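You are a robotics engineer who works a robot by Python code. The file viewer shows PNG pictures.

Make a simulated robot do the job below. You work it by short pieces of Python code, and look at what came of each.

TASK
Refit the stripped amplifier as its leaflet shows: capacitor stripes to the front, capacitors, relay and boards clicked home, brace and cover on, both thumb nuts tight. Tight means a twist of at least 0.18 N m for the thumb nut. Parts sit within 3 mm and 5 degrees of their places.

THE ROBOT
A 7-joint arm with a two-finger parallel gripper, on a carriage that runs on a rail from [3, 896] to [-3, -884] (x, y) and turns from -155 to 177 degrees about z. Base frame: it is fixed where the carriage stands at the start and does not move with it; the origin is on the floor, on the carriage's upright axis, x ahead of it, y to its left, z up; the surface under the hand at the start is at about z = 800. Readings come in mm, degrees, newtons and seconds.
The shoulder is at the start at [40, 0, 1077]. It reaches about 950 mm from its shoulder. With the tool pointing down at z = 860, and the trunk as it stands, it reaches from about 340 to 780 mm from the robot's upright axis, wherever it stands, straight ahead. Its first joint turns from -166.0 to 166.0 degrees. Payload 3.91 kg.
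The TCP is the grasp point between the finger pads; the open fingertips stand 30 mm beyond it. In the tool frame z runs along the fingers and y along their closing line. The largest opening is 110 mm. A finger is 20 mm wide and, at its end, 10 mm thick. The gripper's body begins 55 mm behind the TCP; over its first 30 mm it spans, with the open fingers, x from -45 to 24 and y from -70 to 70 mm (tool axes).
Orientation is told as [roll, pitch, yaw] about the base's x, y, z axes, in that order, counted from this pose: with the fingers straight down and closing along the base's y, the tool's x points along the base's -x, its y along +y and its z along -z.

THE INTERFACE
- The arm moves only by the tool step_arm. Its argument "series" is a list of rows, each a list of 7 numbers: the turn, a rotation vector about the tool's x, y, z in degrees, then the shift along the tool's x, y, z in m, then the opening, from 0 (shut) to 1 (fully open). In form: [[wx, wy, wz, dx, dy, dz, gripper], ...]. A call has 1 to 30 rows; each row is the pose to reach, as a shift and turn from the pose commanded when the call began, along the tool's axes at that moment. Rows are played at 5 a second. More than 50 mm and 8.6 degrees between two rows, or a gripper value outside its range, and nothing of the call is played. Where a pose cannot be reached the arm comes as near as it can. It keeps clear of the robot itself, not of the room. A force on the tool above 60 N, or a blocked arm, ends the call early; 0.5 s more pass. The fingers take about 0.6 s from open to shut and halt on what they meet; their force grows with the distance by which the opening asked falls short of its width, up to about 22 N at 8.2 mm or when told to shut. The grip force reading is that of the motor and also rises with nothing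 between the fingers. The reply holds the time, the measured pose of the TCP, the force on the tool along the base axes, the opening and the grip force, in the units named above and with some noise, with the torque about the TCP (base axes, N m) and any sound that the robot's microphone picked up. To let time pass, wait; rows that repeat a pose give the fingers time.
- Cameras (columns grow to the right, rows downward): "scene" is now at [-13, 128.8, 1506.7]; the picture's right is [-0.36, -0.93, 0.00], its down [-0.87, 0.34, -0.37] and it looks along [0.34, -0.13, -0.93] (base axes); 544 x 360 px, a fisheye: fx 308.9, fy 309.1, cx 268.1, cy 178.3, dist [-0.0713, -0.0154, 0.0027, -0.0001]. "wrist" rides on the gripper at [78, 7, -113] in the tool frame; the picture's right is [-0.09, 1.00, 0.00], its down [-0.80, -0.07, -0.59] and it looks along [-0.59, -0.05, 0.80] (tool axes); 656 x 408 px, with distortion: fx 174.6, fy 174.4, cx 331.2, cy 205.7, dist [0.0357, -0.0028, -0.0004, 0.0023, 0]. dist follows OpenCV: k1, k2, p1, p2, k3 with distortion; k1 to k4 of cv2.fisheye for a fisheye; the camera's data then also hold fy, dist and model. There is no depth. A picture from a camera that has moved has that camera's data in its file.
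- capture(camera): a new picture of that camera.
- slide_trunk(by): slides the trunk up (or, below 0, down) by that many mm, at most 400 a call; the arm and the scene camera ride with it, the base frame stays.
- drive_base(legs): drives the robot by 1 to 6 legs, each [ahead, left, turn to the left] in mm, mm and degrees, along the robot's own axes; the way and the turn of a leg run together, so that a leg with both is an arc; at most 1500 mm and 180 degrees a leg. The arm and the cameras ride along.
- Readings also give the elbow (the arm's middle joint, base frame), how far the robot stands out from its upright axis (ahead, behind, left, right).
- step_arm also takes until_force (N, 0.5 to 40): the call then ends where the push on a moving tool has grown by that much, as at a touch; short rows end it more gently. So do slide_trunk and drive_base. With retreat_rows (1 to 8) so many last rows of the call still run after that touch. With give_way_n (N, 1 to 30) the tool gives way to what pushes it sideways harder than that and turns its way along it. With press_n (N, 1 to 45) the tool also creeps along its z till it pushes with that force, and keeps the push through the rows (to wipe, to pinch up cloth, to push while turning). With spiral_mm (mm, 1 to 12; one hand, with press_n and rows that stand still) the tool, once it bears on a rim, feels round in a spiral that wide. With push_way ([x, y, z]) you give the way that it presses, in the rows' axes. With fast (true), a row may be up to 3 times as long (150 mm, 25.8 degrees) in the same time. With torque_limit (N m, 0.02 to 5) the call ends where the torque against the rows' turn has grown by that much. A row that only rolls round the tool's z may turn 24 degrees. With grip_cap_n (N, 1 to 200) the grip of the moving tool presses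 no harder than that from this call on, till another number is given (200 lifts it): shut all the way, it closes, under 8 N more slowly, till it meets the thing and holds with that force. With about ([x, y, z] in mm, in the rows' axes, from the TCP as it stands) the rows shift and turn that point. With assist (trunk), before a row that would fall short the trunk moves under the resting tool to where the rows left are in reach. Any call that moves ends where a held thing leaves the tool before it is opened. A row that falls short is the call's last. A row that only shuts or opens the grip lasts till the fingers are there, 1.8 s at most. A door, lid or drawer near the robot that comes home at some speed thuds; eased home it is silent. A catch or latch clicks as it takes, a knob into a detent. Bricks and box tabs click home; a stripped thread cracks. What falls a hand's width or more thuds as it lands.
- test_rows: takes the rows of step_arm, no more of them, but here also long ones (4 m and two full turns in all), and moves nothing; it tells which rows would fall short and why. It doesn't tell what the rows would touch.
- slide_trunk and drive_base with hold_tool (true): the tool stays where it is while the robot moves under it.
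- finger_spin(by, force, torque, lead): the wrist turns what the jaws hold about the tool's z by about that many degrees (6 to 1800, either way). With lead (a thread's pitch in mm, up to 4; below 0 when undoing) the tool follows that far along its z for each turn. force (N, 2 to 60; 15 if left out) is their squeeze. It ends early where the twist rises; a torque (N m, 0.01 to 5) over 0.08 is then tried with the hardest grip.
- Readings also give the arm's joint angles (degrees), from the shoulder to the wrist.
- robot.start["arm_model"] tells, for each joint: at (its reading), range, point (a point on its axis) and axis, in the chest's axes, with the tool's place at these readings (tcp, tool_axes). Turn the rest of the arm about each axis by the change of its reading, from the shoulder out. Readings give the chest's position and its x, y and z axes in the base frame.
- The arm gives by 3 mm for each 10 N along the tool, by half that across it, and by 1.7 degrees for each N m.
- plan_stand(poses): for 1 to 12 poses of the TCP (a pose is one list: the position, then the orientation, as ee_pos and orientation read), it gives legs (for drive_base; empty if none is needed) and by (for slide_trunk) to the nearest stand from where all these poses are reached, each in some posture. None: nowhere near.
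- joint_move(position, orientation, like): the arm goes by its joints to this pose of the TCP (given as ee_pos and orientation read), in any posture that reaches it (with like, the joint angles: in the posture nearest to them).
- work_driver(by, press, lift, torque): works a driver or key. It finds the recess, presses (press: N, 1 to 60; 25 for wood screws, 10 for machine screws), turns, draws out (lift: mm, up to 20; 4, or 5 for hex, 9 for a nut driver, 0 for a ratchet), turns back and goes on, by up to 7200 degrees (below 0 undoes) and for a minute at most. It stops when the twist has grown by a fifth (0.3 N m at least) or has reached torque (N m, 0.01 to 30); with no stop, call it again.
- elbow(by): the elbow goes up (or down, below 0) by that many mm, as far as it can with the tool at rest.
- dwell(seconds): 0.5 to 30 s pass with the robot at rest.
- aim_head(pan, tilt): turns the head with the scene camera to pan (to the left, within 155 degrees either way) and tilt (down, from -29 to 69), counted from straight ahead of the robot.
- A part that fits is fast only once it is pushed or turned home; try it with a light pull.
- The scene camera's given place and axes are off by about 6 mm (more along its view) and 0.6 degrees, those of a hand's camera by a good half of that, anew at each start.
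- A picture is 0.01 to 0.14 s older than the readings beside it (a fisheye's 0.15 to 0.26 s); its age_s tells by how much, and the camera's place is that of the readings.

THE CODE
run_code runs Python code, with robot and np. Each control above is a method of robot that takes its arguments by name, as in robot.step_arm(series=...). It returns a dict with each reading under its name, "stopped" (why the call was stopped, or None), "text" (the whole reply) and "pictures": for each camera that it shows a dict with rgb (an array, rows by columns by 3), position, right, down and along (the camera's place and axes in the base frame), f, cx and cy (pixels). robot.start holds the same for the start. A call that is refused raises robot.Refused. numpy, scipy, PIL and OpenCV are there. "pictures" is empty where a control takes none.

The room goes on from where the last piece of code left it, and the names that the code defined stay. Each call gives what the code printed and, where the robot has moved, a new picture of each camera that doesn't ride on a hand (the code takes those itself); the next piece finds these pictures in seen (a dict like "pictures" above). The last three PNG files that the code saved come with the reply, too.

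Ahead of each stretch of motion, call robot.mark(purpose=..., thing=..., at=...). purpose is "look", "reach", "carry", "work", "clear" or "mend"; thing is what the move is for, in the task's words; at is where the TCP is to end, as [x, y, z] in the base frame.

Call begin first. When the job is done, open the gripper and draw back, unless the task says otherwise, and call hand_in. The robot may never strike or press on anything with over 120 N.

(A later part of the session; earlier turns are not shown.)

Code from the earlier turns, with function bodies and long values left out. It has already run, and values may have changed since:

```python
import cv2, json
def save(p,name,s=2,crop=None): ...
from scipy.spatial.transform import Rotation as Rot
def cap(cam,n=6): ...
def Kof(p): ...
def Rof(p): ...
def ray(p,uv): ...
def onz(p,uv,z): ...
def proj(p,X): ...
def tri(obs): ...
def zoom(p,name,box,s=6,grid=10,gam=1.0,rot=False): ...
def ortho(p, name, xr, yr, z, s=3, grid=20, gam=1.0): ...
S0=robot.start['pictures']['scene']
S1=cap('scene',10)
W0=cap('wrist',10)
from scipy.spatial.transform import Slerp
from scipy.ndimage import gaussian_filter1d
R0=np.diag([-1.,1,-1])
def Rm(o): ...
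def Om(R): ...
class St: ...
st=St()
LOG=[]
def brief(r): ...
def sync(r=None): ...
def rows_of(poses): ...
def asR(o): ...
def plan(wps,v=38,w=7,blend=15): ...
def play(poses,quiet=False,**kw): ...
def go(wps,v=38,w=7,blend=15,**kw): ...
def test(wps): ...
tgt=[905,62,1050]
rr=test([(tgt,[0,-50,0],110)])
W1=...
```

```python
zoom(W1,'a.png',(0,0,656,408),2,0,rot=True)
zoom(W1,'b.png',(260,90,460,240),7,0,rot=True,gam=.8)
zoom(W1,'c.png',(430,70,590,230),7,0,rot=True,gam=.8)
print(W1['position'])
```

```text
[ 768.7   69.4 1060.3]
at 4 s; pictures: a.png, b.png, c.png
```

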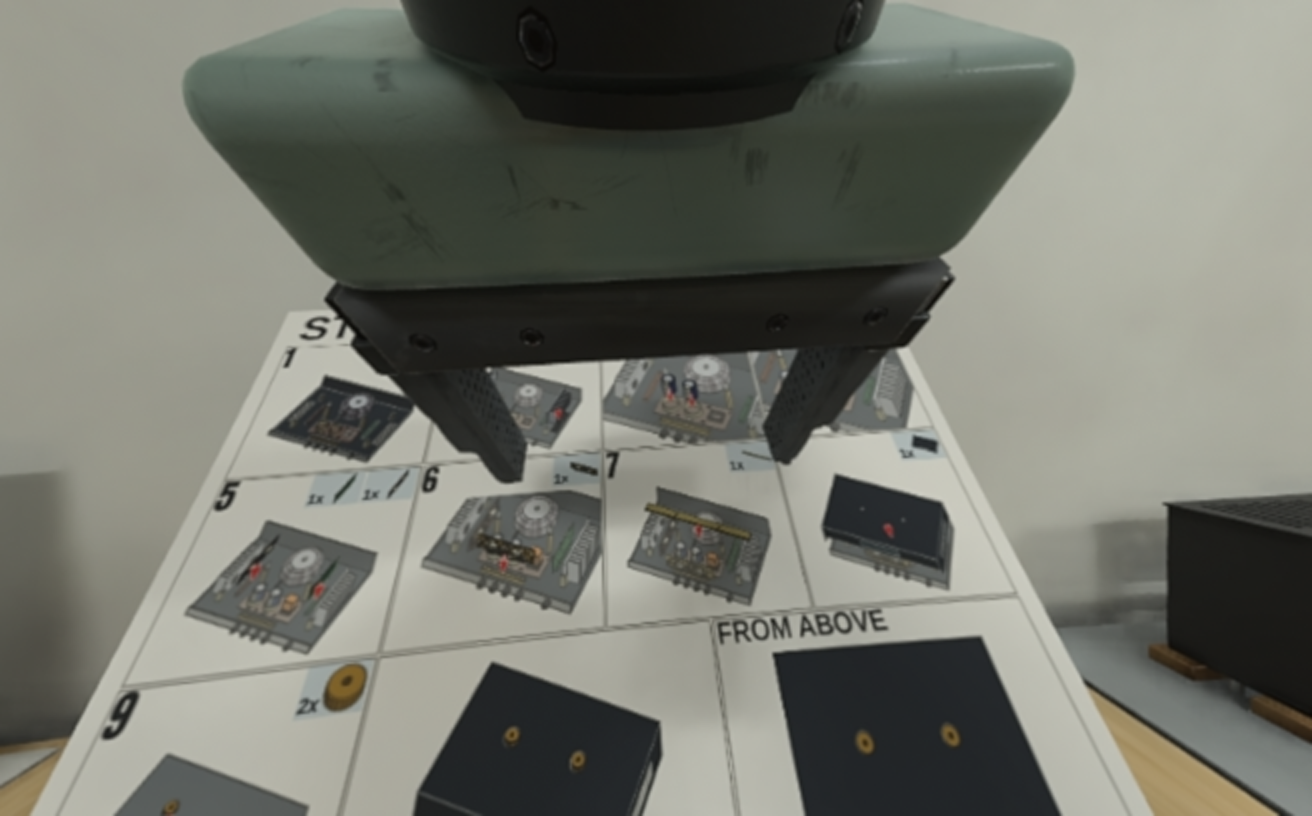

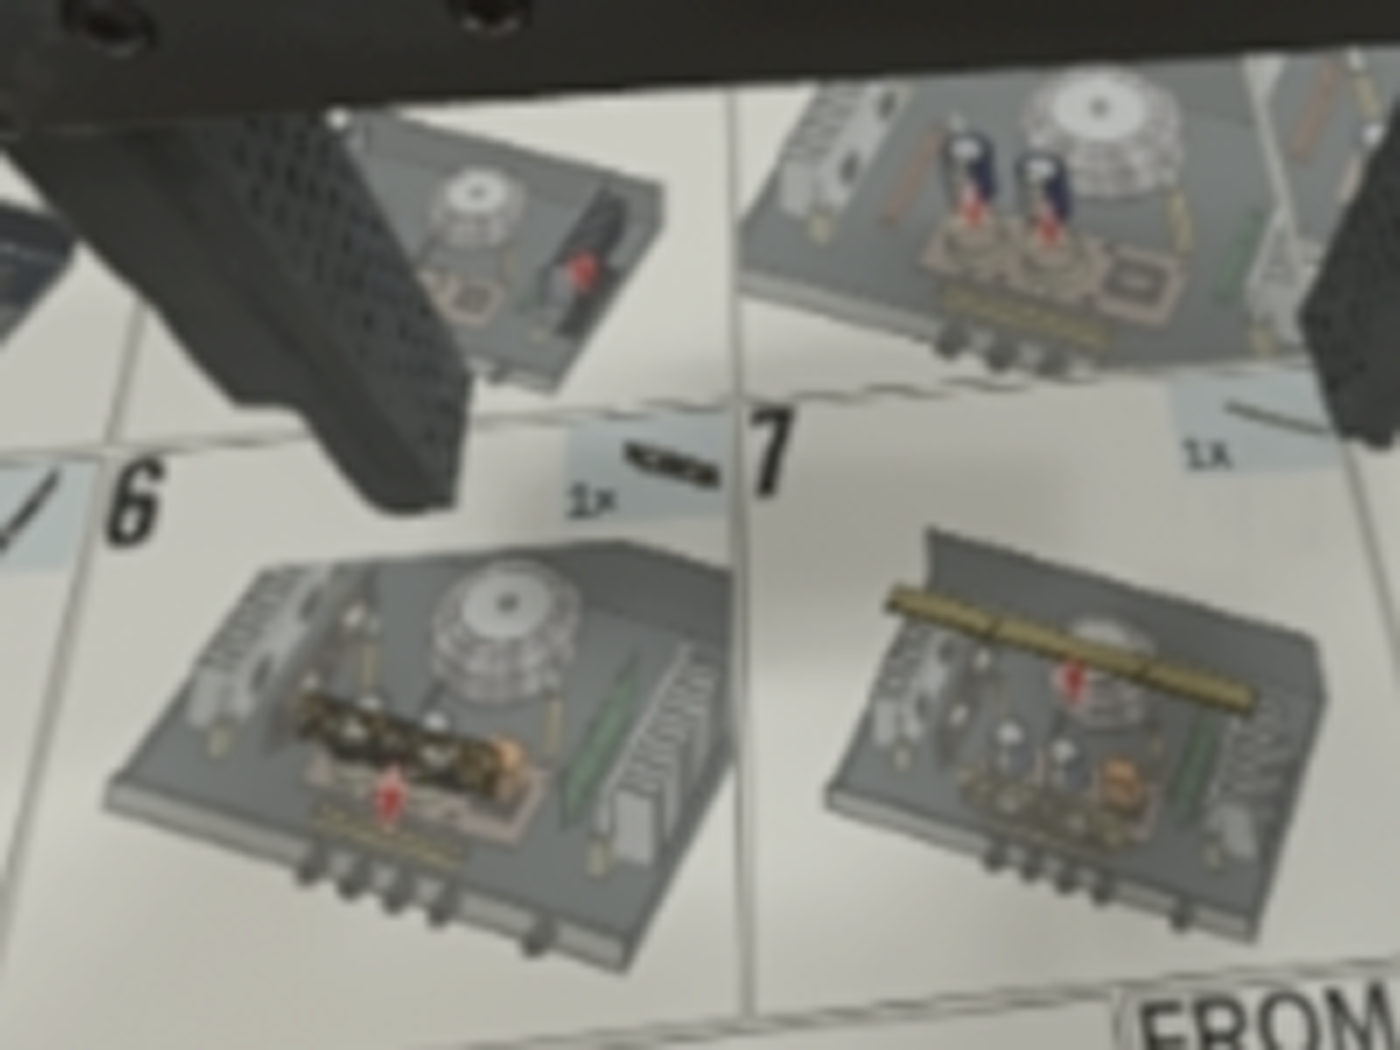

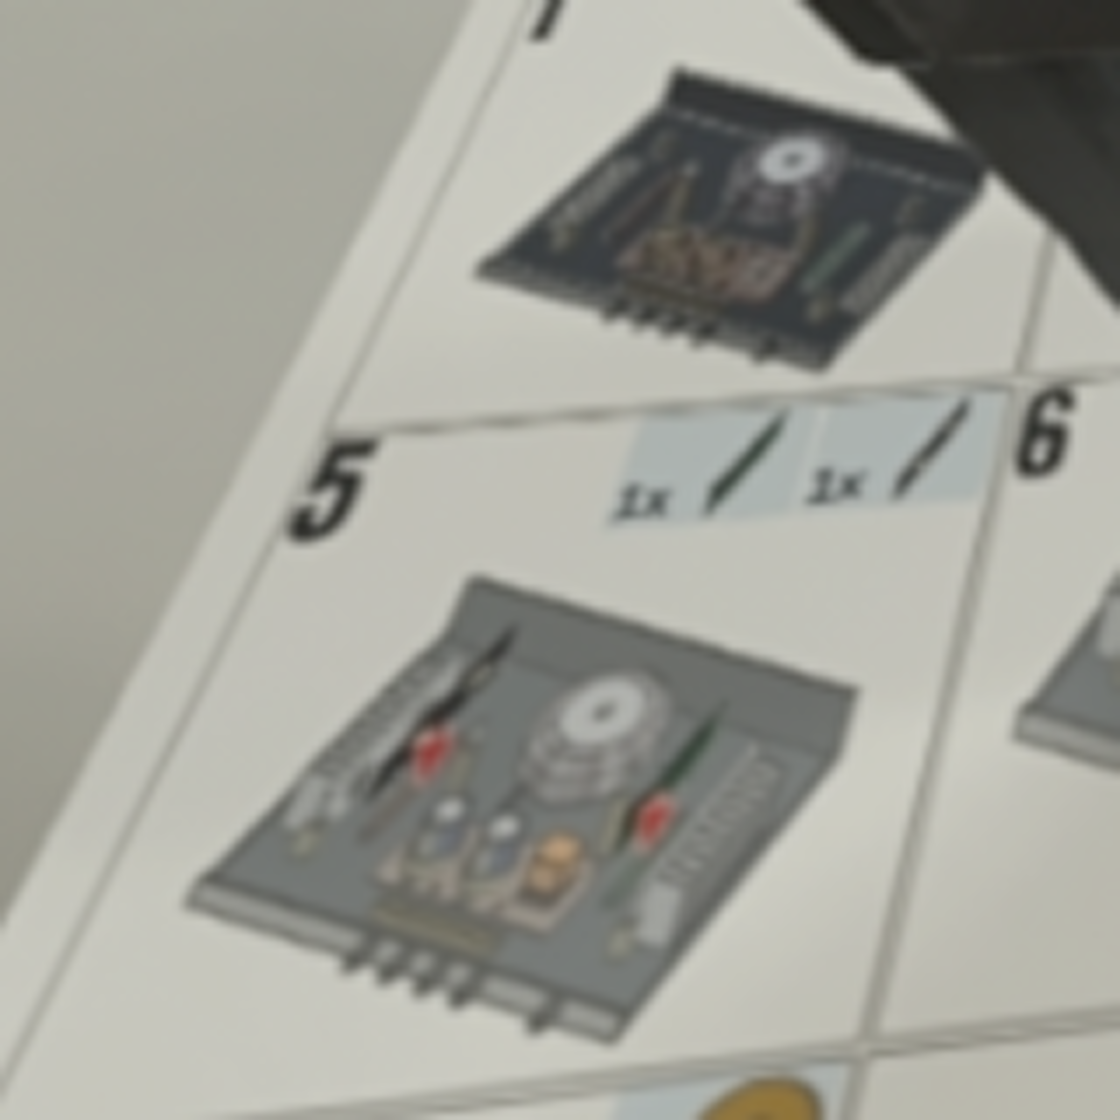

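```python
zoom(W1,'c.png',(160,90,320,190),8,0,rot=True,gam=.6)
robot.mark(purpose="reach", thing="heat sink", at=[670,250,900])
go([([880,85,1058],[0,-52,0],62)])
W2=cap('wrist',12); W2['tp']=st.r['ee_pos']; W2['to']=st.r['orientation']
zoom(W2,'a.png',(140,0,540,250),3.4,0,rot=True)
zoom(W2,'b.png',(160,150,280,230),10,0,rot=True,gam=.8)
```

```text
t 5.2 pos [879.8, 84.4, 1058.6] ori [0.0, -52.0, 0.0] F [0.7, 0.2, -0.1] T [0.01, -0.03, 0.01] open 62.1 gf 0.0 stopped None
    joint angles: [-9.0, 54.5, -4.1, 54.9, -9.4, 19.2, 15.6]
    joints allow a turn about the tool's z of: [200.0, -220.0]
at 5 s; pictures: scene, c.png, a.png, b.png
```

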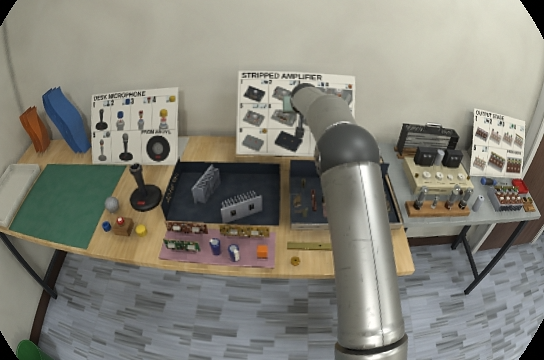

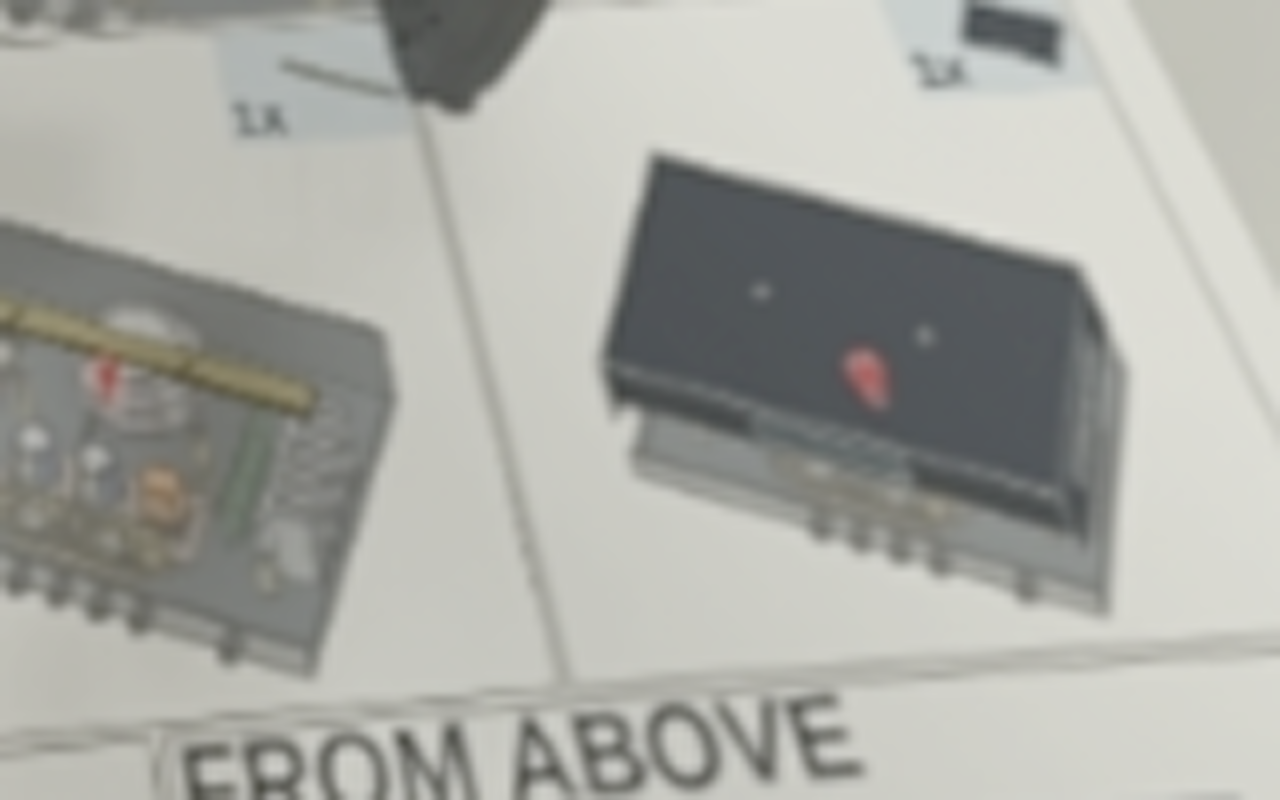

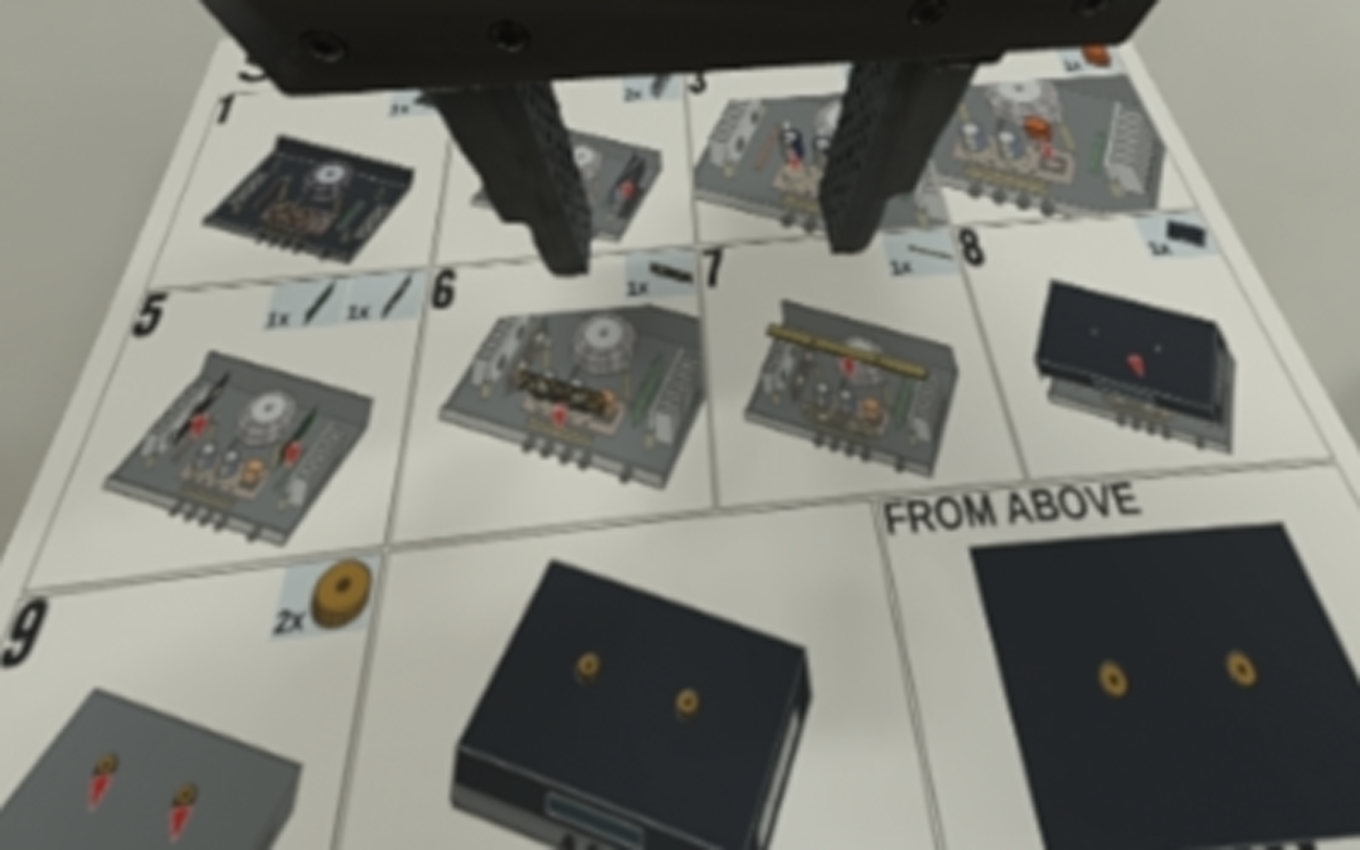

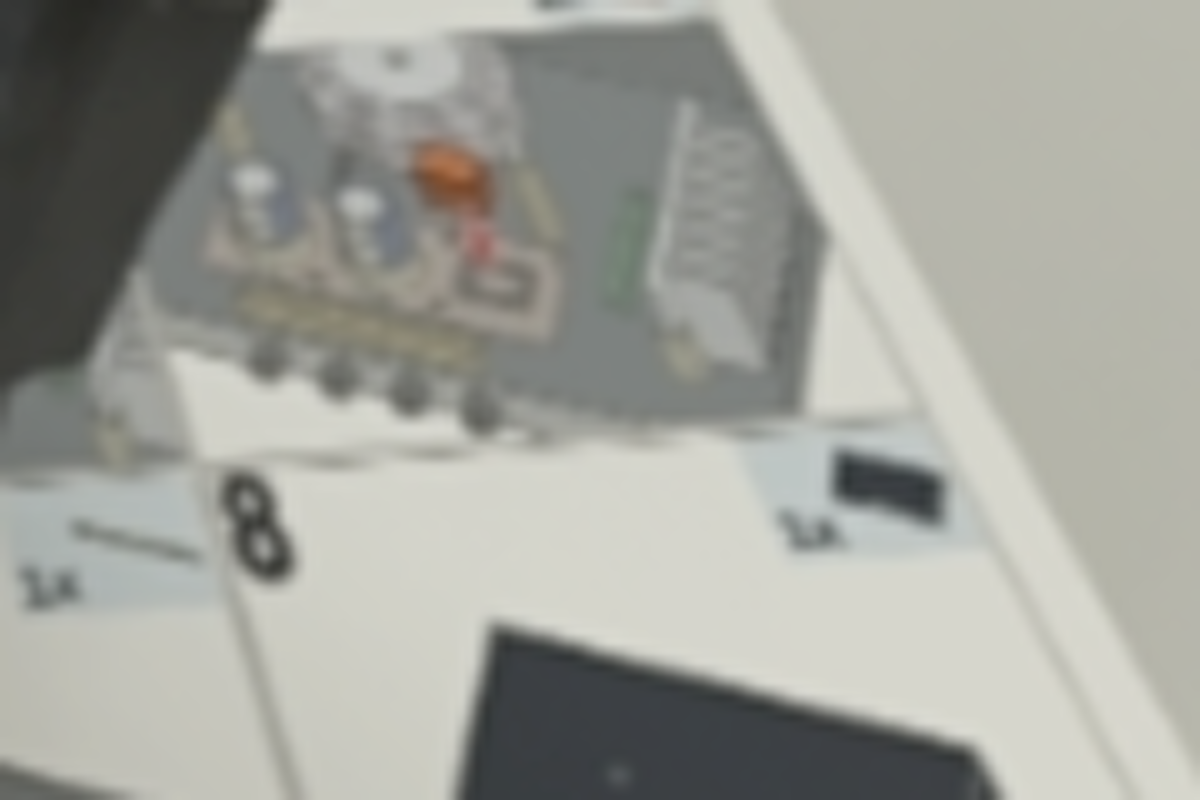

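```python
V={}
def snap(name,n=10):
    p=cap('wrist',n); p['tp']=np.array(st.r['ee_pos'],float); p['to']=np.array(st.r['orientation'],float); p['open']=st.r['opening']
    p['raw']={k:np.array(p[k]) for k in ['position','right','down','along']}; V[name]=p
    if 'CAL' in globals(): fix(p)
    return p
for nm,p,r in [('w0',W0,robot.start),('w1',W1,LOG[0]),('w2',W2,LOG[1])]:
    p['tp']=np.array(r['ee_pos'],float);p['to']=np.array(r['orientation'],float);p['open']=r['opening'];p['raw']={k:np.array(p[k]) for k in ['position','right','down','along']};V[nm]=p
go([([765,130,1000],[0,-10,-15],62)])
p=snap('w3'); zoom(p,'a.png',(0,0,656,260),2.2,0,rot=True,gam=.75)
ortho(p,'b.png',(560,900),(-280,520),815,1.8,50,.7)
for nm,p in V.items():
    R=Rm(p['to']); print(nm,R.T@(p['position']-p['tp']),Rot.from_matrix(R.T@Rof(p)).as_rotvec(degrees=True))
```

```text
t 7.3 pos [765.5, 131.3, 1000.6] ori [0.0, -9.9, -15.0] F [0.2, -0.1, 0.0] T [0.0, -0.01, 0.02] open 62.1 gf 0.1 stopped None
    joint angles: [-12.6, 58.9, -3.1, 43.3, -1.9, 69.0, 26.8]
    joints allow a turn about the tool's z of: [160.0, -210.0]
w0 [  77.6    5.8 -111.5] [-27.63 -30.07  91.49]
w1 [  78.13    8.1  -111.89] [-27.61 -30.11  91.59]
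w2 [  78.86    8.1  -110.85] [-27.68 -30.18  91.47]
w3 [  79.18    6.92 -112.89] [-27.41 -30.18  91.52]
at 7 s; pictures: scene, a.png, b.png
```

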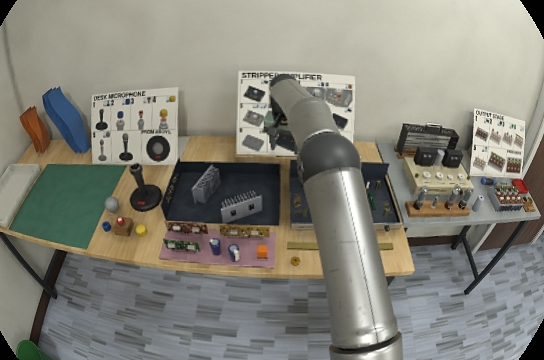

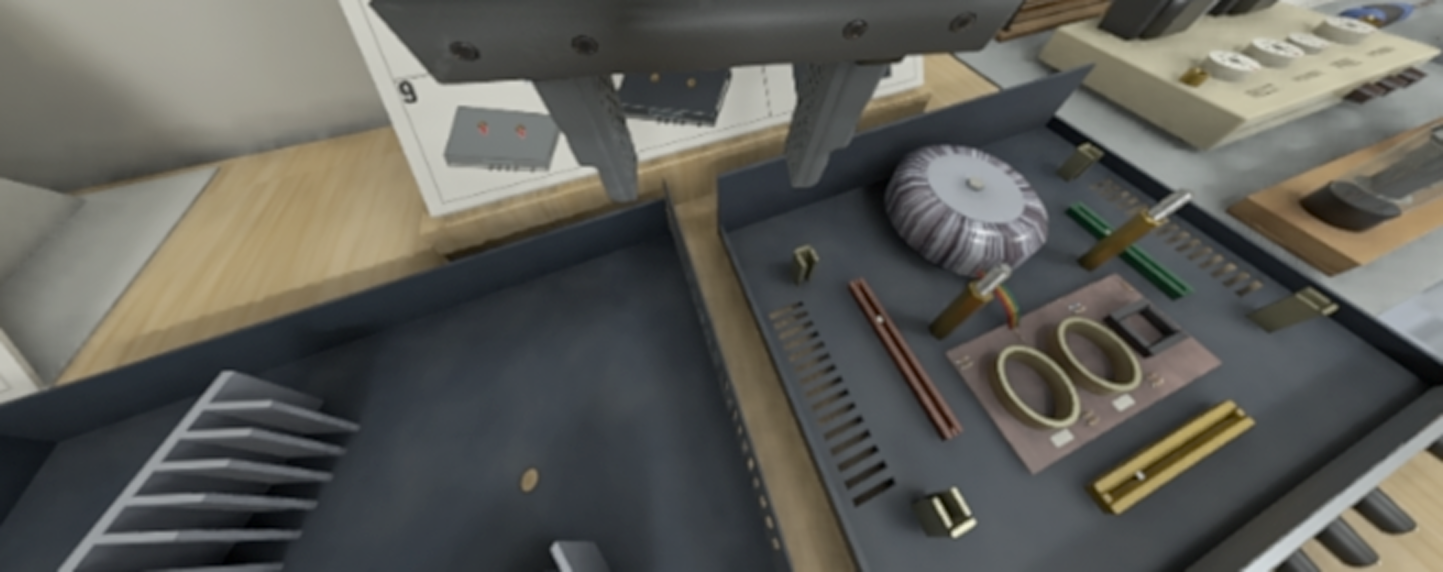

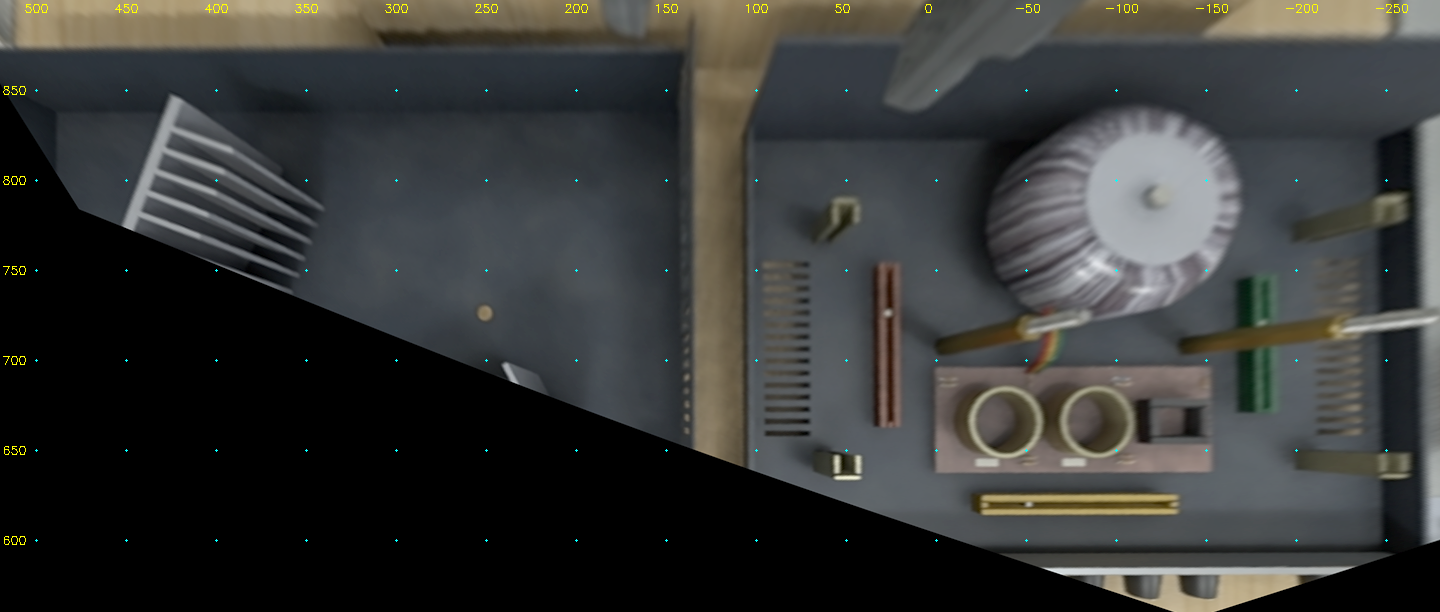

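```python
robot.mark(purpose="reach", thing="heat sink", at=[651,250,885])
go([([651,250,975],[0,0,-60],62)])
p=snap('w4'); zoom(p,'a.png',(0,0,656,260),2.2,0,rot=True,gam=.75)
ortho(p,'b.png',(440,900),(-280,420),818,2,50,.7)
ortho(p,'c.png',(580,720),(160,340),886,6,20,.8)
for i in range(3):
    q=robot.capture(camera='wrist')['pictures']['wrist']; print(q['position'],q['along']*100)
```

```text
t 9.3 pos [651.8, 247.7, 975.9] ori [0.2, 0.1, -60.1] F [-0.6, -0.6, 0.4] T [0.01, 0.01, -0.03] open 62.1 gf 0.0 stopped None
    joint angles: [-26.9, 50.2, -9.4, 64.0, 8.0, 66.2, 77.7]
    joints allow a turn about the tool's z of: [110.0, -280.0]
[ 618.   319.1 1087.8] [ 25.12 -53.52 -80.65]
[ 618.   319.1 1087.8] [ 25.12 -53.52 -80.65]
[ 618.   319.1 1087.8] [ 25.12 -53.52 -80.65]
at 9 s; pictures: scene, a.png, b.png, c.png
```

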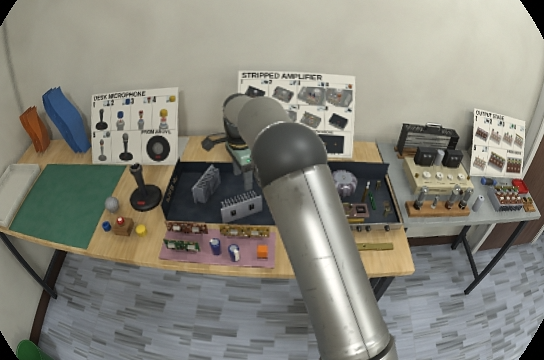

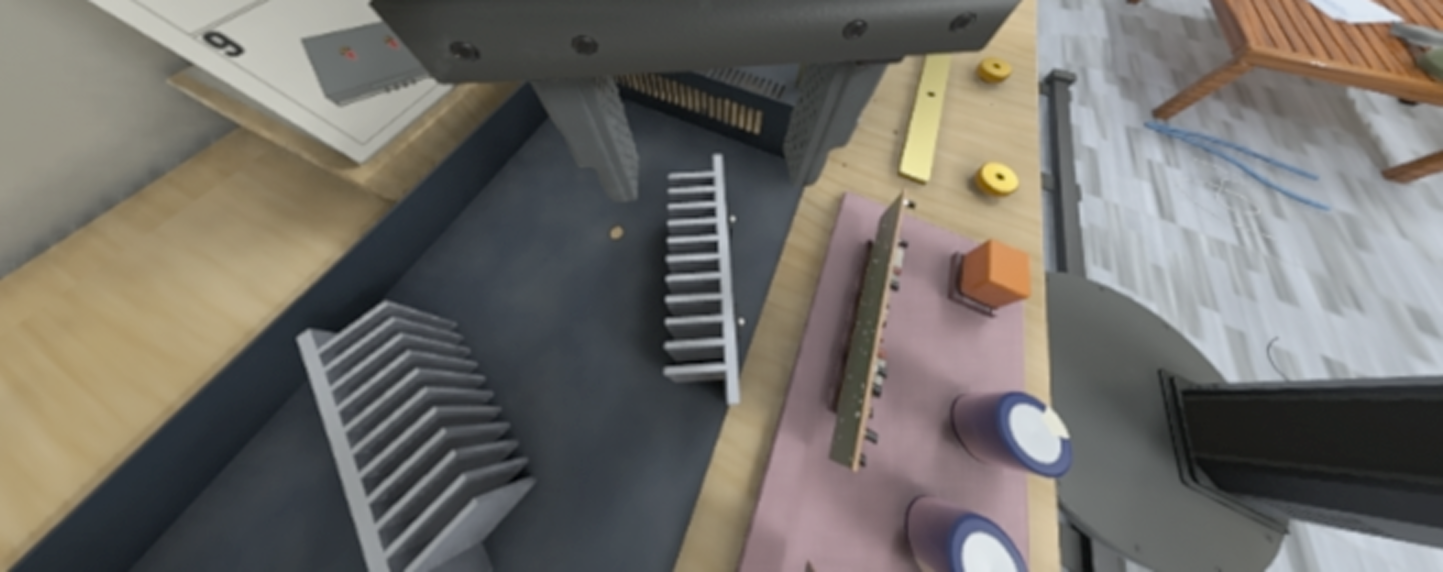

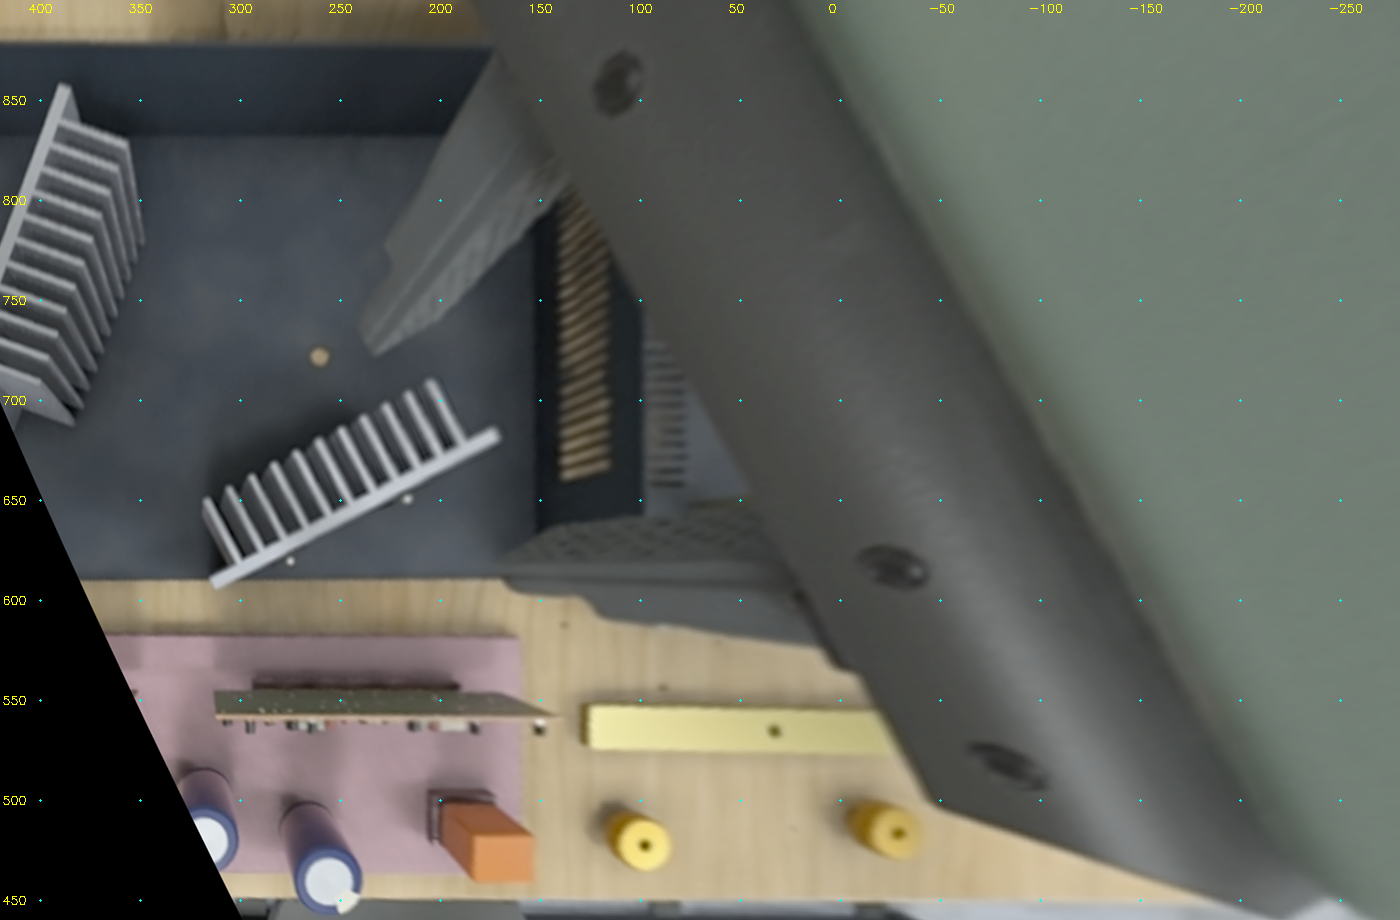

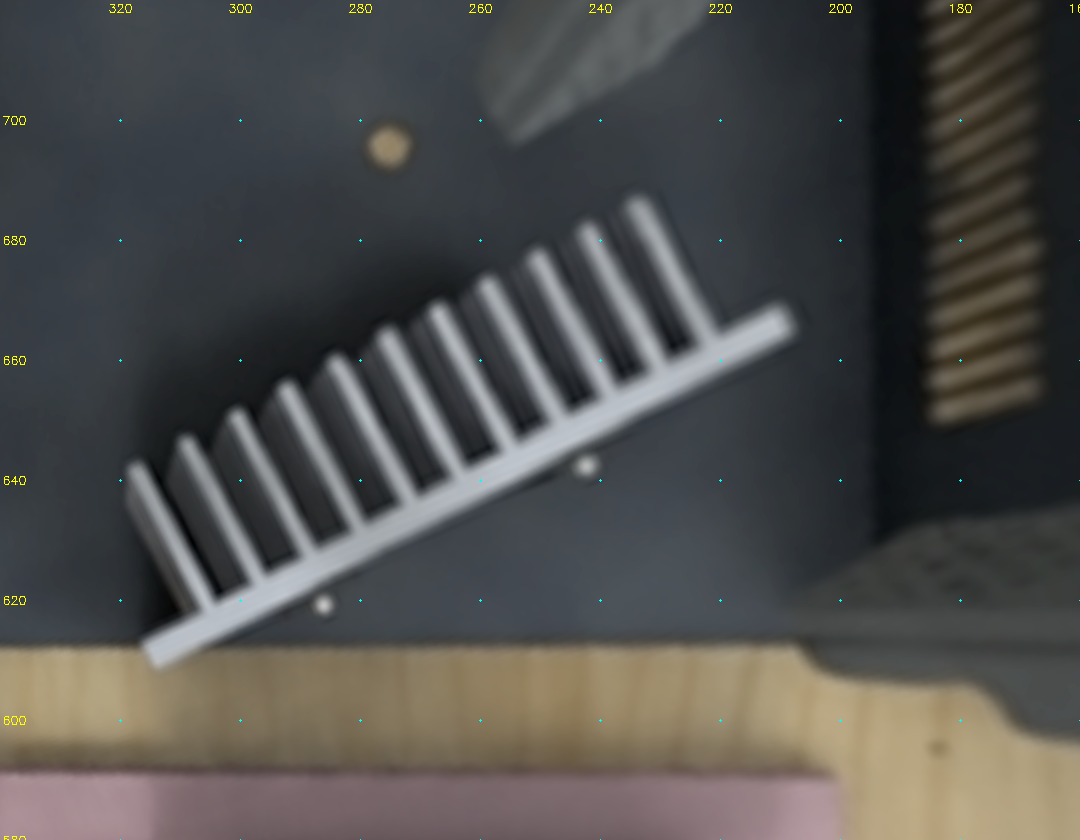

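```python
from scipy.optimize import least_squares
from scipy.sparse import lil_matrix
TC0=np.array([78.3,7.1,-112.5]); RC0=Rot.from_rotvec([-27.6,-30.13,91.52],degrees=True).as_matrix()
def toolcam(cal=None):
    cal=globals().get('CAL',np.zeros(6)) if cal is None else cal
    R=RC0@Rot.from_rotvec(cal[3:6],degrees=True).as_matrix()
    q={k:W0[k] for k in ['f','fy','cx','cy','dist','model']}; q['position']=TC0+cal[:3]; q['right'],q['down'],q['along']=R.T
    return q
def gmask(p):
    m=np.full((408,656),255,np.uint8)
    cv2.fillPoly(m,[np.array([(195,228),(470,214),(500,255),(580,350),(580,408),(105,408),(110,360),(172,268)])],0)
    q=toolcam(); h=p['open']/2
    for s in(-1,1):
        X=[(x,s*y,z) for x in(-13,13) for y,z in((h-3,34),(h+14,34),(h-3,-55),(h+26,-55),(h+22,5))]
        cv2.fillConvexPoly(m,cv2.convexHull(proj(q,X).astype(np.int32)),0)
    m[:2]=0;m[:,:2]=0;m[:,-2:]=0
    if 'mask' in p: m&=p['mask']
    return m
def rect(p,O,A,B,na,nb,s):
    a,b=np.meshgrid(np.arange(int(na*s))/s,np.arange(int(nb*s))/s)
    X=np.array(O)+a.reshape(-1,1)*A+b.reshape(-1,1)*B
    uv=proj(p,X).astype(np.float32); u=uv[:,0].reshape(a.shape);v=uv[:,1].reshape(a.shape)
    return cv2.remap(p['rgb'],u,v,cv2.INTER_CUBIC),cv2.remap(gmask(p),u,v,cv2.INTER_NEAREST)
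def uvrot(x,y,s=2.2,box=(0,0,656,260)): return np.array([box[2]-(x+.5)/s-.5,box[3]-(y+.5)/s-.5])
L1,e=tri([(V['w3'],uvrot(408,92)),(V['w4'],uvrot(222,44)),(V['w1'],uvrot(121,714,2,(0,0,656,408)))]);print(L1,e)
L2,e=tri([(V['w3'],uvrot(692,83)),(V['w1'],uvrot(577,760,2,(0,0,656,408)))]);print(L2,e)
L3,e=tri([(V['w3'],uvrot(432,216)),(V['w4'],uvrot(359,163))]);print(L3,e)
q=toolcam()
for nm in['w0','w4']:
    h=V[nm]['open']/2; print(nm,proj(q,[(10,h,30),(-10,h,30),(10,h+10,30),(10,-h,30),(-10,-h,30),(10,-h-10,30)]))
zoom(V['w1'],'a.png',(230,150,440,215),6.5,10,.6)
zoom(V['w2'],'b.png',(260,150,400,215),9.5,10,.6)
```

```text
[927.08 284.33 936.45] [0.64, 0.92, 2.3]
[905.75  99.53 908.36] [0.82, 2.45]
[884.4  299.23 860.23] [0.13, 0.2]
w0 [[393.22 167.24]
 [390.53 187.18]
 [405.15 166.19]
 [269.4  177.44]
 [275.59 195.91]
 [258.53 178.28]]
w4 [[365.25 169.65]
 [364.63 189.18]
 [376.84 168.66]
 [295.58 175.38]
 [299.93 194.1 ]
 [284.62 176.25]]
at 9 s; pictures: a.png, b.png
```

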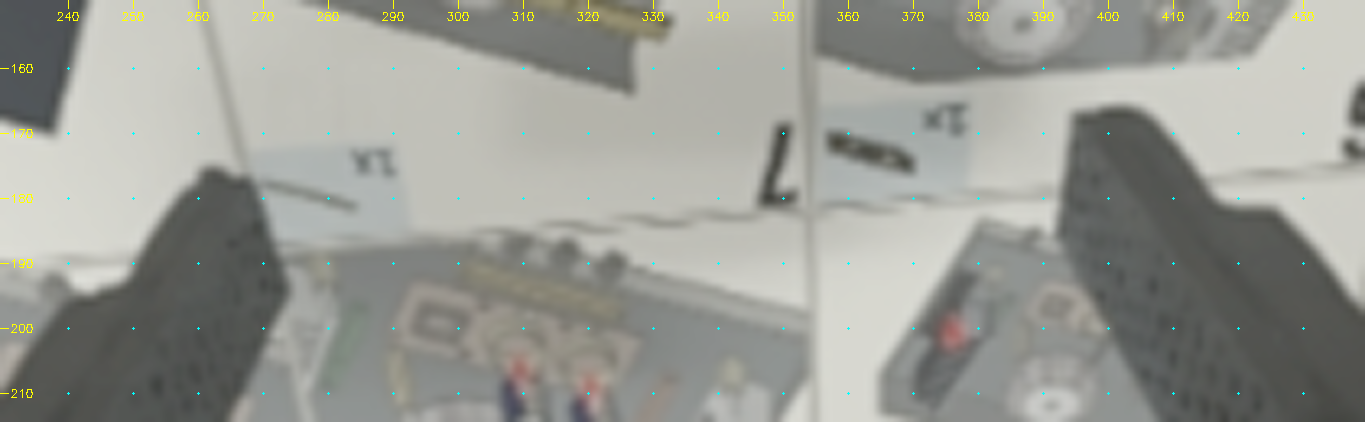

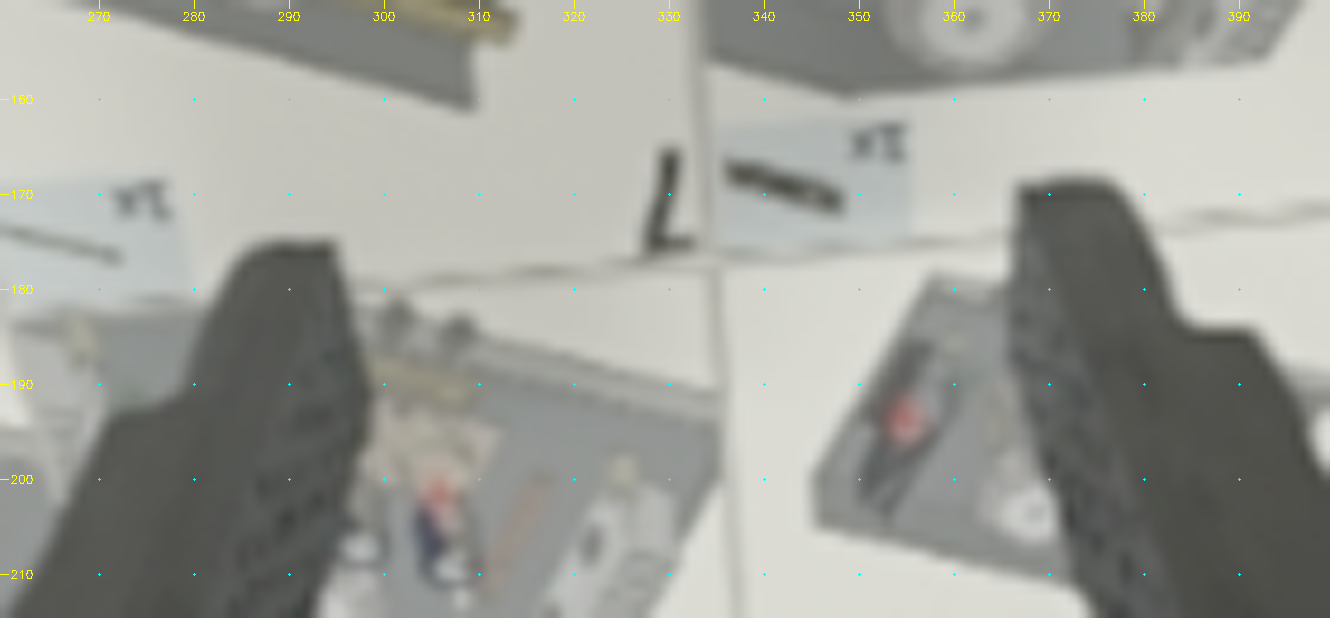

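```python
ex,ey,ez=np.eye(3)
lup=np.array([0.49,0,0.872])
PLANES={'table':((900,620,800),-ey,-ex,920,480,1.3),'leaf':(np.array([884,310,860])+lup*340,-ey,-lup,470,340,1.3),'floor':((900,1100,0),-ey,-ex,2000,1300,.25)}
sift=cv2.SIFT_create(contrastThreshold=0.015,edgeThreshold=6)
FE={}
def feats(nm,pl):
    if (nm,pl) not in FE:
        O,A,B,na,nb,s=PLANES[pl]; p=V[nm]; im,m=rect(p,*PLANES[pl]); m=cv2.erode(m,np.ones((13,13)))
        g=(255*(cv2.cvtColor(im,cv2.COLOR_RGB2GRAY)/255.)**.7).astype(np.uint8)
        kp=sift.detect(g,m); u={}
        for k in kp:
            if k.size<18: k.angle=0; u[(round(k.pt[0]),round(k.pt[1]))]=k
        kp,de=sift.compute(g,list(u.values())) if u else ([],None)
        X=np.array([np.array(O)+k.pt[0]/s*A+k.pt[1]/s*B for k in kp]).reshape(-1,3)
        FE[nm,pl]=(X,proj(p,X),de)
    return FE[nm,pl]
def tracks(names,pls=PLANES,thr=3.5):
    out=[]
    for pl in pls:
        par={}
        def f(a):
            while par.setdefault(a,a)!=a:a=par[a]
            return a
        nrm=np.cross(PLANES[pl][1],PLANES[pl][2]); tol=22/PLANES[pl][5]
        for i,a in enumerate(names):
            for b in names[i+1:]:
                Xa,ua,da=feats(a,pl);Xb,ub,db=feats(b,pl)
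                if len(Xa)<2 or len(Xb)<2: continue
                D=np.sqrt(np.maximum((da**2).sum(1)[:,None]+(db**2).sum(1)[None]-2*da@db.T,0)); D[np.linalg.norm(Xa[:,None]-Xb[None],axis=2)>tol]=999
                for k in range(len(Xa)):
                    j=D[k].argmin()
                    if D[k,j]<190 and D[:,j].argmin()==k and D[k,j]<.7*np.partition(D[k],1)[1]: par[f((a,k))]=f((b,j))
        gr={}
        for k in list(par): gr.setdefault(f(k),[]).append(k)
        for g in gr.values():
            if len(g)<2 or len({a for a,_ in g})<len(g): continue
            ob=[(a,feats(a,pl)[1][k]) for a,k in g]
            try: X,e=tri([(V[a],u) for a,u in ob])
            except Exception: continue
            if max(e)<thr and abs((X-PLANES[pl][0])@nrm)<2*tol: out.append((pl,X,ob))
    return out
def fix(p,cal=None,d=None):
    cal=CAL if cal is None else cal; d=p.get('d',np.zeros(6)) if d is None else d
    Rr=Rof(p['raw']); Rt1=Rr@RC0.T; t1=p['raw']['position']-Rt1@TC0
    if 'Rt0' not in p:
        p['Rt0']=Rot.from_matrix(np.array([Rt1,Rm(p['to'])])).mean().as_matrix(); p['t0']=(t1+p['tp'])/2; p['t1']=t1
    Rt=Rot.from_rotvec(d[3:],degrees=True).as_matrix()@p['Rt0']; t=p['t0']+d[:3]
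    R=Rt@RC0@Rot.from_rotvec(cal[3:6],degrees=True).as_matrix()
    p['position']=t+Rt@(TC0+cal[:3]); p['right'],p['down'],p['along']=R.T; p['Rt']=Rt;p['t']=t
    return p
def BA(names,T,sp=.5,sr=.07):
    n=len(names); obs={a:([],[]) for a in names}
    for i,(pl,X,ob) in enumerate(T):
        for a,u in ob: obs[a][0].append(i);obs[a][1].append(u)
    def res(x):
        cal=x[:6];D=x[6:6+6*n].reshape(n,6);X=x[6+6*n:].reshape(-1,3);o=[]
        for k,a in enumerate(names):
            if obs[a][0]:
                e=(proj(fix(dict(V[a]),cal,D[k]),X[obs[a][0]])-np.array(obs[a][1])).ravel()/.2
                o.append(np.sign(e)*np.sqrt(2*np.log1p(e*e/2)))
        o.append((D/[sp,sp,sp,sr,sr,sr]).ravel()); o.append(cal/[2,2,3,.3,.3,.3])
        m=proj(toolcam(cal),[(10,32,30),(10,-32,30)]).mean(0); o.append((m-[330.7,172.0])/[.25,.8])
        return np.concatenate(o)
    x0=np.r_[CAL,np.concatenate([V[a].get('d',np.zeros(6)) for a in names]),np.array([t[1] for t in T]).ravel()]
    m=len(res(x0));S=lil_matrix((m,len(x0)),dtype=int);S[:,:6]=1;r=0
    for k,a in enumerate(names):
        for i in obs[a][0]: S[r:r+2,6+6*k:12+6*k]=1;S[r:r+2,6+6*n+3*i:9+6*n+3*i]=1;r+=2
    for k in range(6*n): S[r+k,6+k]=1
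    from scipy.optimize._numdiff import approx_derivative,group_columns
    import scipy.sparse as sps, scipy.sparse.linalg as spl
    S=S.tocsr();gc=group_columns(S);x=x0;lam=1e-4;c=(res(x)**2).sum()
    for it in range(30):
        J=approx_derivative(res,x,method='2-point',abs_step=1e-4,sparsity=(S,gc));H=(J.T@J).tocsc();g=J.T@res(x)
        for _ in range(8):
            dx=spl.spsolve(H+lam*sps.diags(H.diagonal()+1e-6),-g);c2=(res(x+dx)**2).sum()
            if c2<c:break
            lam*=10
        if c2>=c:break
        x=x+dx;lam=max(lam/10,1e-9);done=c-c2<.01;c=c2
        if done:break
    lu=spl.splu((H+1e-9*sps.eye(len(x))).tocsc()); sd=np.sqrt([lu.solve(np.eye(len(x),1,-k).ravel())[k] for k in range(6)])
    print('rms',np.sqrt(np.mean(res(x)[:r]**2))*.2,'cal',x[:6],'sd',sd)
    return x[:6],x[6:6+6*n].reshape(n,6),x[6+6*n:].reshape(-1,3),{a:len(obs[a][0]) for a in names}
CAL=np.zeros(6)
for p in V.values(): fix(p)
names=list(V);T=tracks(names)
from collections import Counter
print(Counter((t[0],tuple(sorted(a for a,_ in t[2]))) for t in T))
cal,D,X,cnt=BA(names,T);print(D)
for t,x in zip(T,X):
    if t[0]!='leaf':print(t[0],x,[a for a,_ in t[2]])
```

```text
Counter({('leaf', ('w1', 'w2')): 261, ('leaf', ('w1', 'w2', 'w4')): 45, ('leaf', ('w1', 'w4')): 11, ('leaf', ('w2', 'w4')): 8, ('table', ('w0', 'w3')): 2, ('leaf', ('w3', 'w4')): 2, ('table', ('w0', 'w4')): 1})
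rms 0.08505015392618043 cal [-0.4  -0.9  -1.07  0.1   0.27 -0.07] sd [0.58 0.52 1.04 0.17 0.16 0.17]
[[-0.35  0.22 -0.1   0.02  0.04  0.01]
 [ 0.48  0.12  0.32 -0.08  0.1   0.01]
 [-0.55 -0.11 -0.33  0.09 -0.09 -0.01]
 [ 0.23  0.03  0.27  0.02 -0.02 -0.01]
 [ 0.2  -0.24 -0.12 -0.03  0.01  0.03]]
table [731.71  27.24 818.29] ['w3', 'w0']
table [644.84 -66.64 816.45] ['w3', 'w0']
table [532.18  17.62 805.47] ['w4', 'w0']
at 9 s; pictures: none, as the robot has not moved
```

```python
def gray(p):
    if 'gr' not in p:
        p['gr']=((p['rgb'].astype(np.float32)/255)**.7).mean(2); p['gm']=gmask(p)
    return p['gr']
def patch(p,X,pitch,n):
    a=(np.arange(-n,n+1))*pitch; A,B=np.meshgrid(a,a)
    uv=proj(p,np.c_[X[0]+A.ravel(),X[1]+B.ravel(),np.full(A.size,X[2])]).astype(np.float32)
    u=uv[:,0].reshape(A.shape);v=uv[:,1].reshape(A.shape)
    g=cv2.remap(gray(p),u,v,cv2.INTER_CUBIC); return cv2.GaussianBlur(g,(0,0),1.1),cv2.remap(p['gm'],u,v,cv2.INTER_NEAREST).min()>0
def gsd(p,X):
    u=proj(p,[X,X+ex,X+ey]); s=np.linalg.svd(u[1:]-u[0])[1]; return 1/max(np.sqrt(s[0]*s[1]),1e-3),s[0]/max(s[1],1e-6)
def sub(c):
    j,i=np.unravel_index(c.argmax(),c.shape)
    if min(i,j)==0 or i==c.shape[1]-1 or j==c.shape[0]-1: return None
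    g=np.array([c[j,i+1]-c[j,i-1],c[j+1,i]-c[j-1,i]])/2; xy=(c[j+1,i+1]+c[j-1,i-1]-c[j+1,i-1]-c[j-1,i+1])/4
    H=np.array([[c[j,i+1]+c[j,i-1]-2*c[j,i],xy],[xy,c[j+1,i]+c[j-1,i]-2*c[j,i]]]); ev=np.linalg.eigvalsh(-H)
    if ev[0]<.006 or ev[0]<.15*ev[1]: return None
    return np.array([i,j])-np.linalg.solve(H,g)-(np.array(c.shape[::-1])-1)/2,c[j,i]
def ptracks(a,others,zs=(800,806,812,818,830,845,860,872),nmax=250,n=11):
    p=V[a];g=gray(p);out=[]
    pts=cv2.goodFeaturesToTrack(g,nmax,.004,5,mask=cv2.erode(p['gm'],np.ones((11,11))))
    for uv in pts.reshape(-1,2):
        X=onz(p,uv,810)
        if ray(p,uv)[0,2]>-.3 or not(440<X[0]<880 and -500<X[1]<750):continue
        ob=[(a,uv.astype(float))]
        for b in others:
            q=V[b];best=None
            if b==a or np.linalg.norm(q['position']-p['position'])<20: continue
            (g1,r1),(g2,r2)=gsd(p,X),gsd(q,X)
            if max(g1,g2)>2.6*min(g1,g2) or r2>3 or g2>4: continue
            pi=max(g1,g2)/2
            for z in zs:
                Xz=onz(p,uv,z);P2,o2=patch(q,Xz,pi,n+6)
                if not o2:continue
                P1,o1=patch(p,Xz,pi,n)
                if not o1:continue
                s=sub(cv2.matchTemplate(P2,P1,cv2.TM_CCOEFF_NORMED))
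                if s and s[1]>.94 and(best is None or s[1]>best[0]): best=(s[1],proj(q,Xz+np.r_[s[0]*pi,0])[0])
            if best and max(tri([(p,uv),(q,best[1])])[1])<2: ob.append((b,best[1]))
        if len(ob)>1:
            X,e=tri([(V[k],u) for k,u in ob])
            if max(e)<2 and 785<X[2]<930: out.append(('pt',X,ob))
    return out
TL=[t for t in T if t[0]=='leaf'];TL=[t for i,t in enumerate(TL) if len(t[2])>2 or i%5==0 or {a for a,_ in t[2]}!={'w1','w2'}]
TP=ptracks('w3',['w0','w4'])+ptracks('w4',['w0','w3'])
print(Counter(tuple(sorted(a for a,_ in t[2])) for t in TP))
def doBA():
    global CAL,XB
    names=list(V);cal,D,XB,cnt=BA(names,TP+TL);CAL=cal
    for a,d in zip(names,D): V[a]['d']=d;fix(V[a])
    for a,d in list(zip(names,D))[-6:]: print(a,cnt[a],d,'t',V[a]['t'],Om(V[a]['Rt']),'read',V[a]['tp'],'cam',V[a]['t1'])
doBA()
print(XB[:len(TP)].round(1).tolist())
```

```text
Counter({('w3', 'w4'): 5})
rms 0.08567339431609483 cal [ 0.22 -0.06 -2.3   0.11 -0.04 -0.04] sd [0.61 0.58 1.26 0.17 0.19 0.18]
w0 0 [0. 0. 0. 0. 0. 0.] t [ 519.54   43.42 1102.19] [0.02 0.01 0.02] read [ 519.2   44.  1102.7] cam [ 519.88   42.84 1101.67]
w1 108 [ 0.35 -0.03  0.14 -0.06  0.05  0.04] t [ 905.24   61.56 1047.99] [ -0.14 -49.85   0.06] read [ 904.6   61.1 1048. ] cam [ 905.17   62.09 1047.7 ]
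w2 105 [-0.42  0.03 -0.22  0.05 -0.04 -0.03] t [ 879.87   84.96 1057.74] [  0.06 -52.08  -0.06] read [ 879.8   84.4 1058.6] cam [ 880.77   85.46 1057.33]
w3 7 [ 0.12  0.05  0.12 -0.   -0.02  0.01] t [ 765.02  131.24 1000.77] [ -0.06  -9.88 -15.01] read [ 765.5  131.3 1000.6] cam [ 764.31  131.09 1000.71]
w4 71 [-0.03 -0.04 -0.03  0.01  0.02 -0.02] t [651.4  247.93 975.43] [  0.17   0.17 -60.07] read [651.8 247.7 975.9] cam [651.07 248.24 975.01]
[[726.2, 259.0, 800.3], [782.5, 383.5, 868.9], [772.7, 387.1, 868.9], [792.6, 379.7, 868.8], [729.9, 257.7, 800.3]]
at 9 s; pictures: none, as the robot has not moved
```

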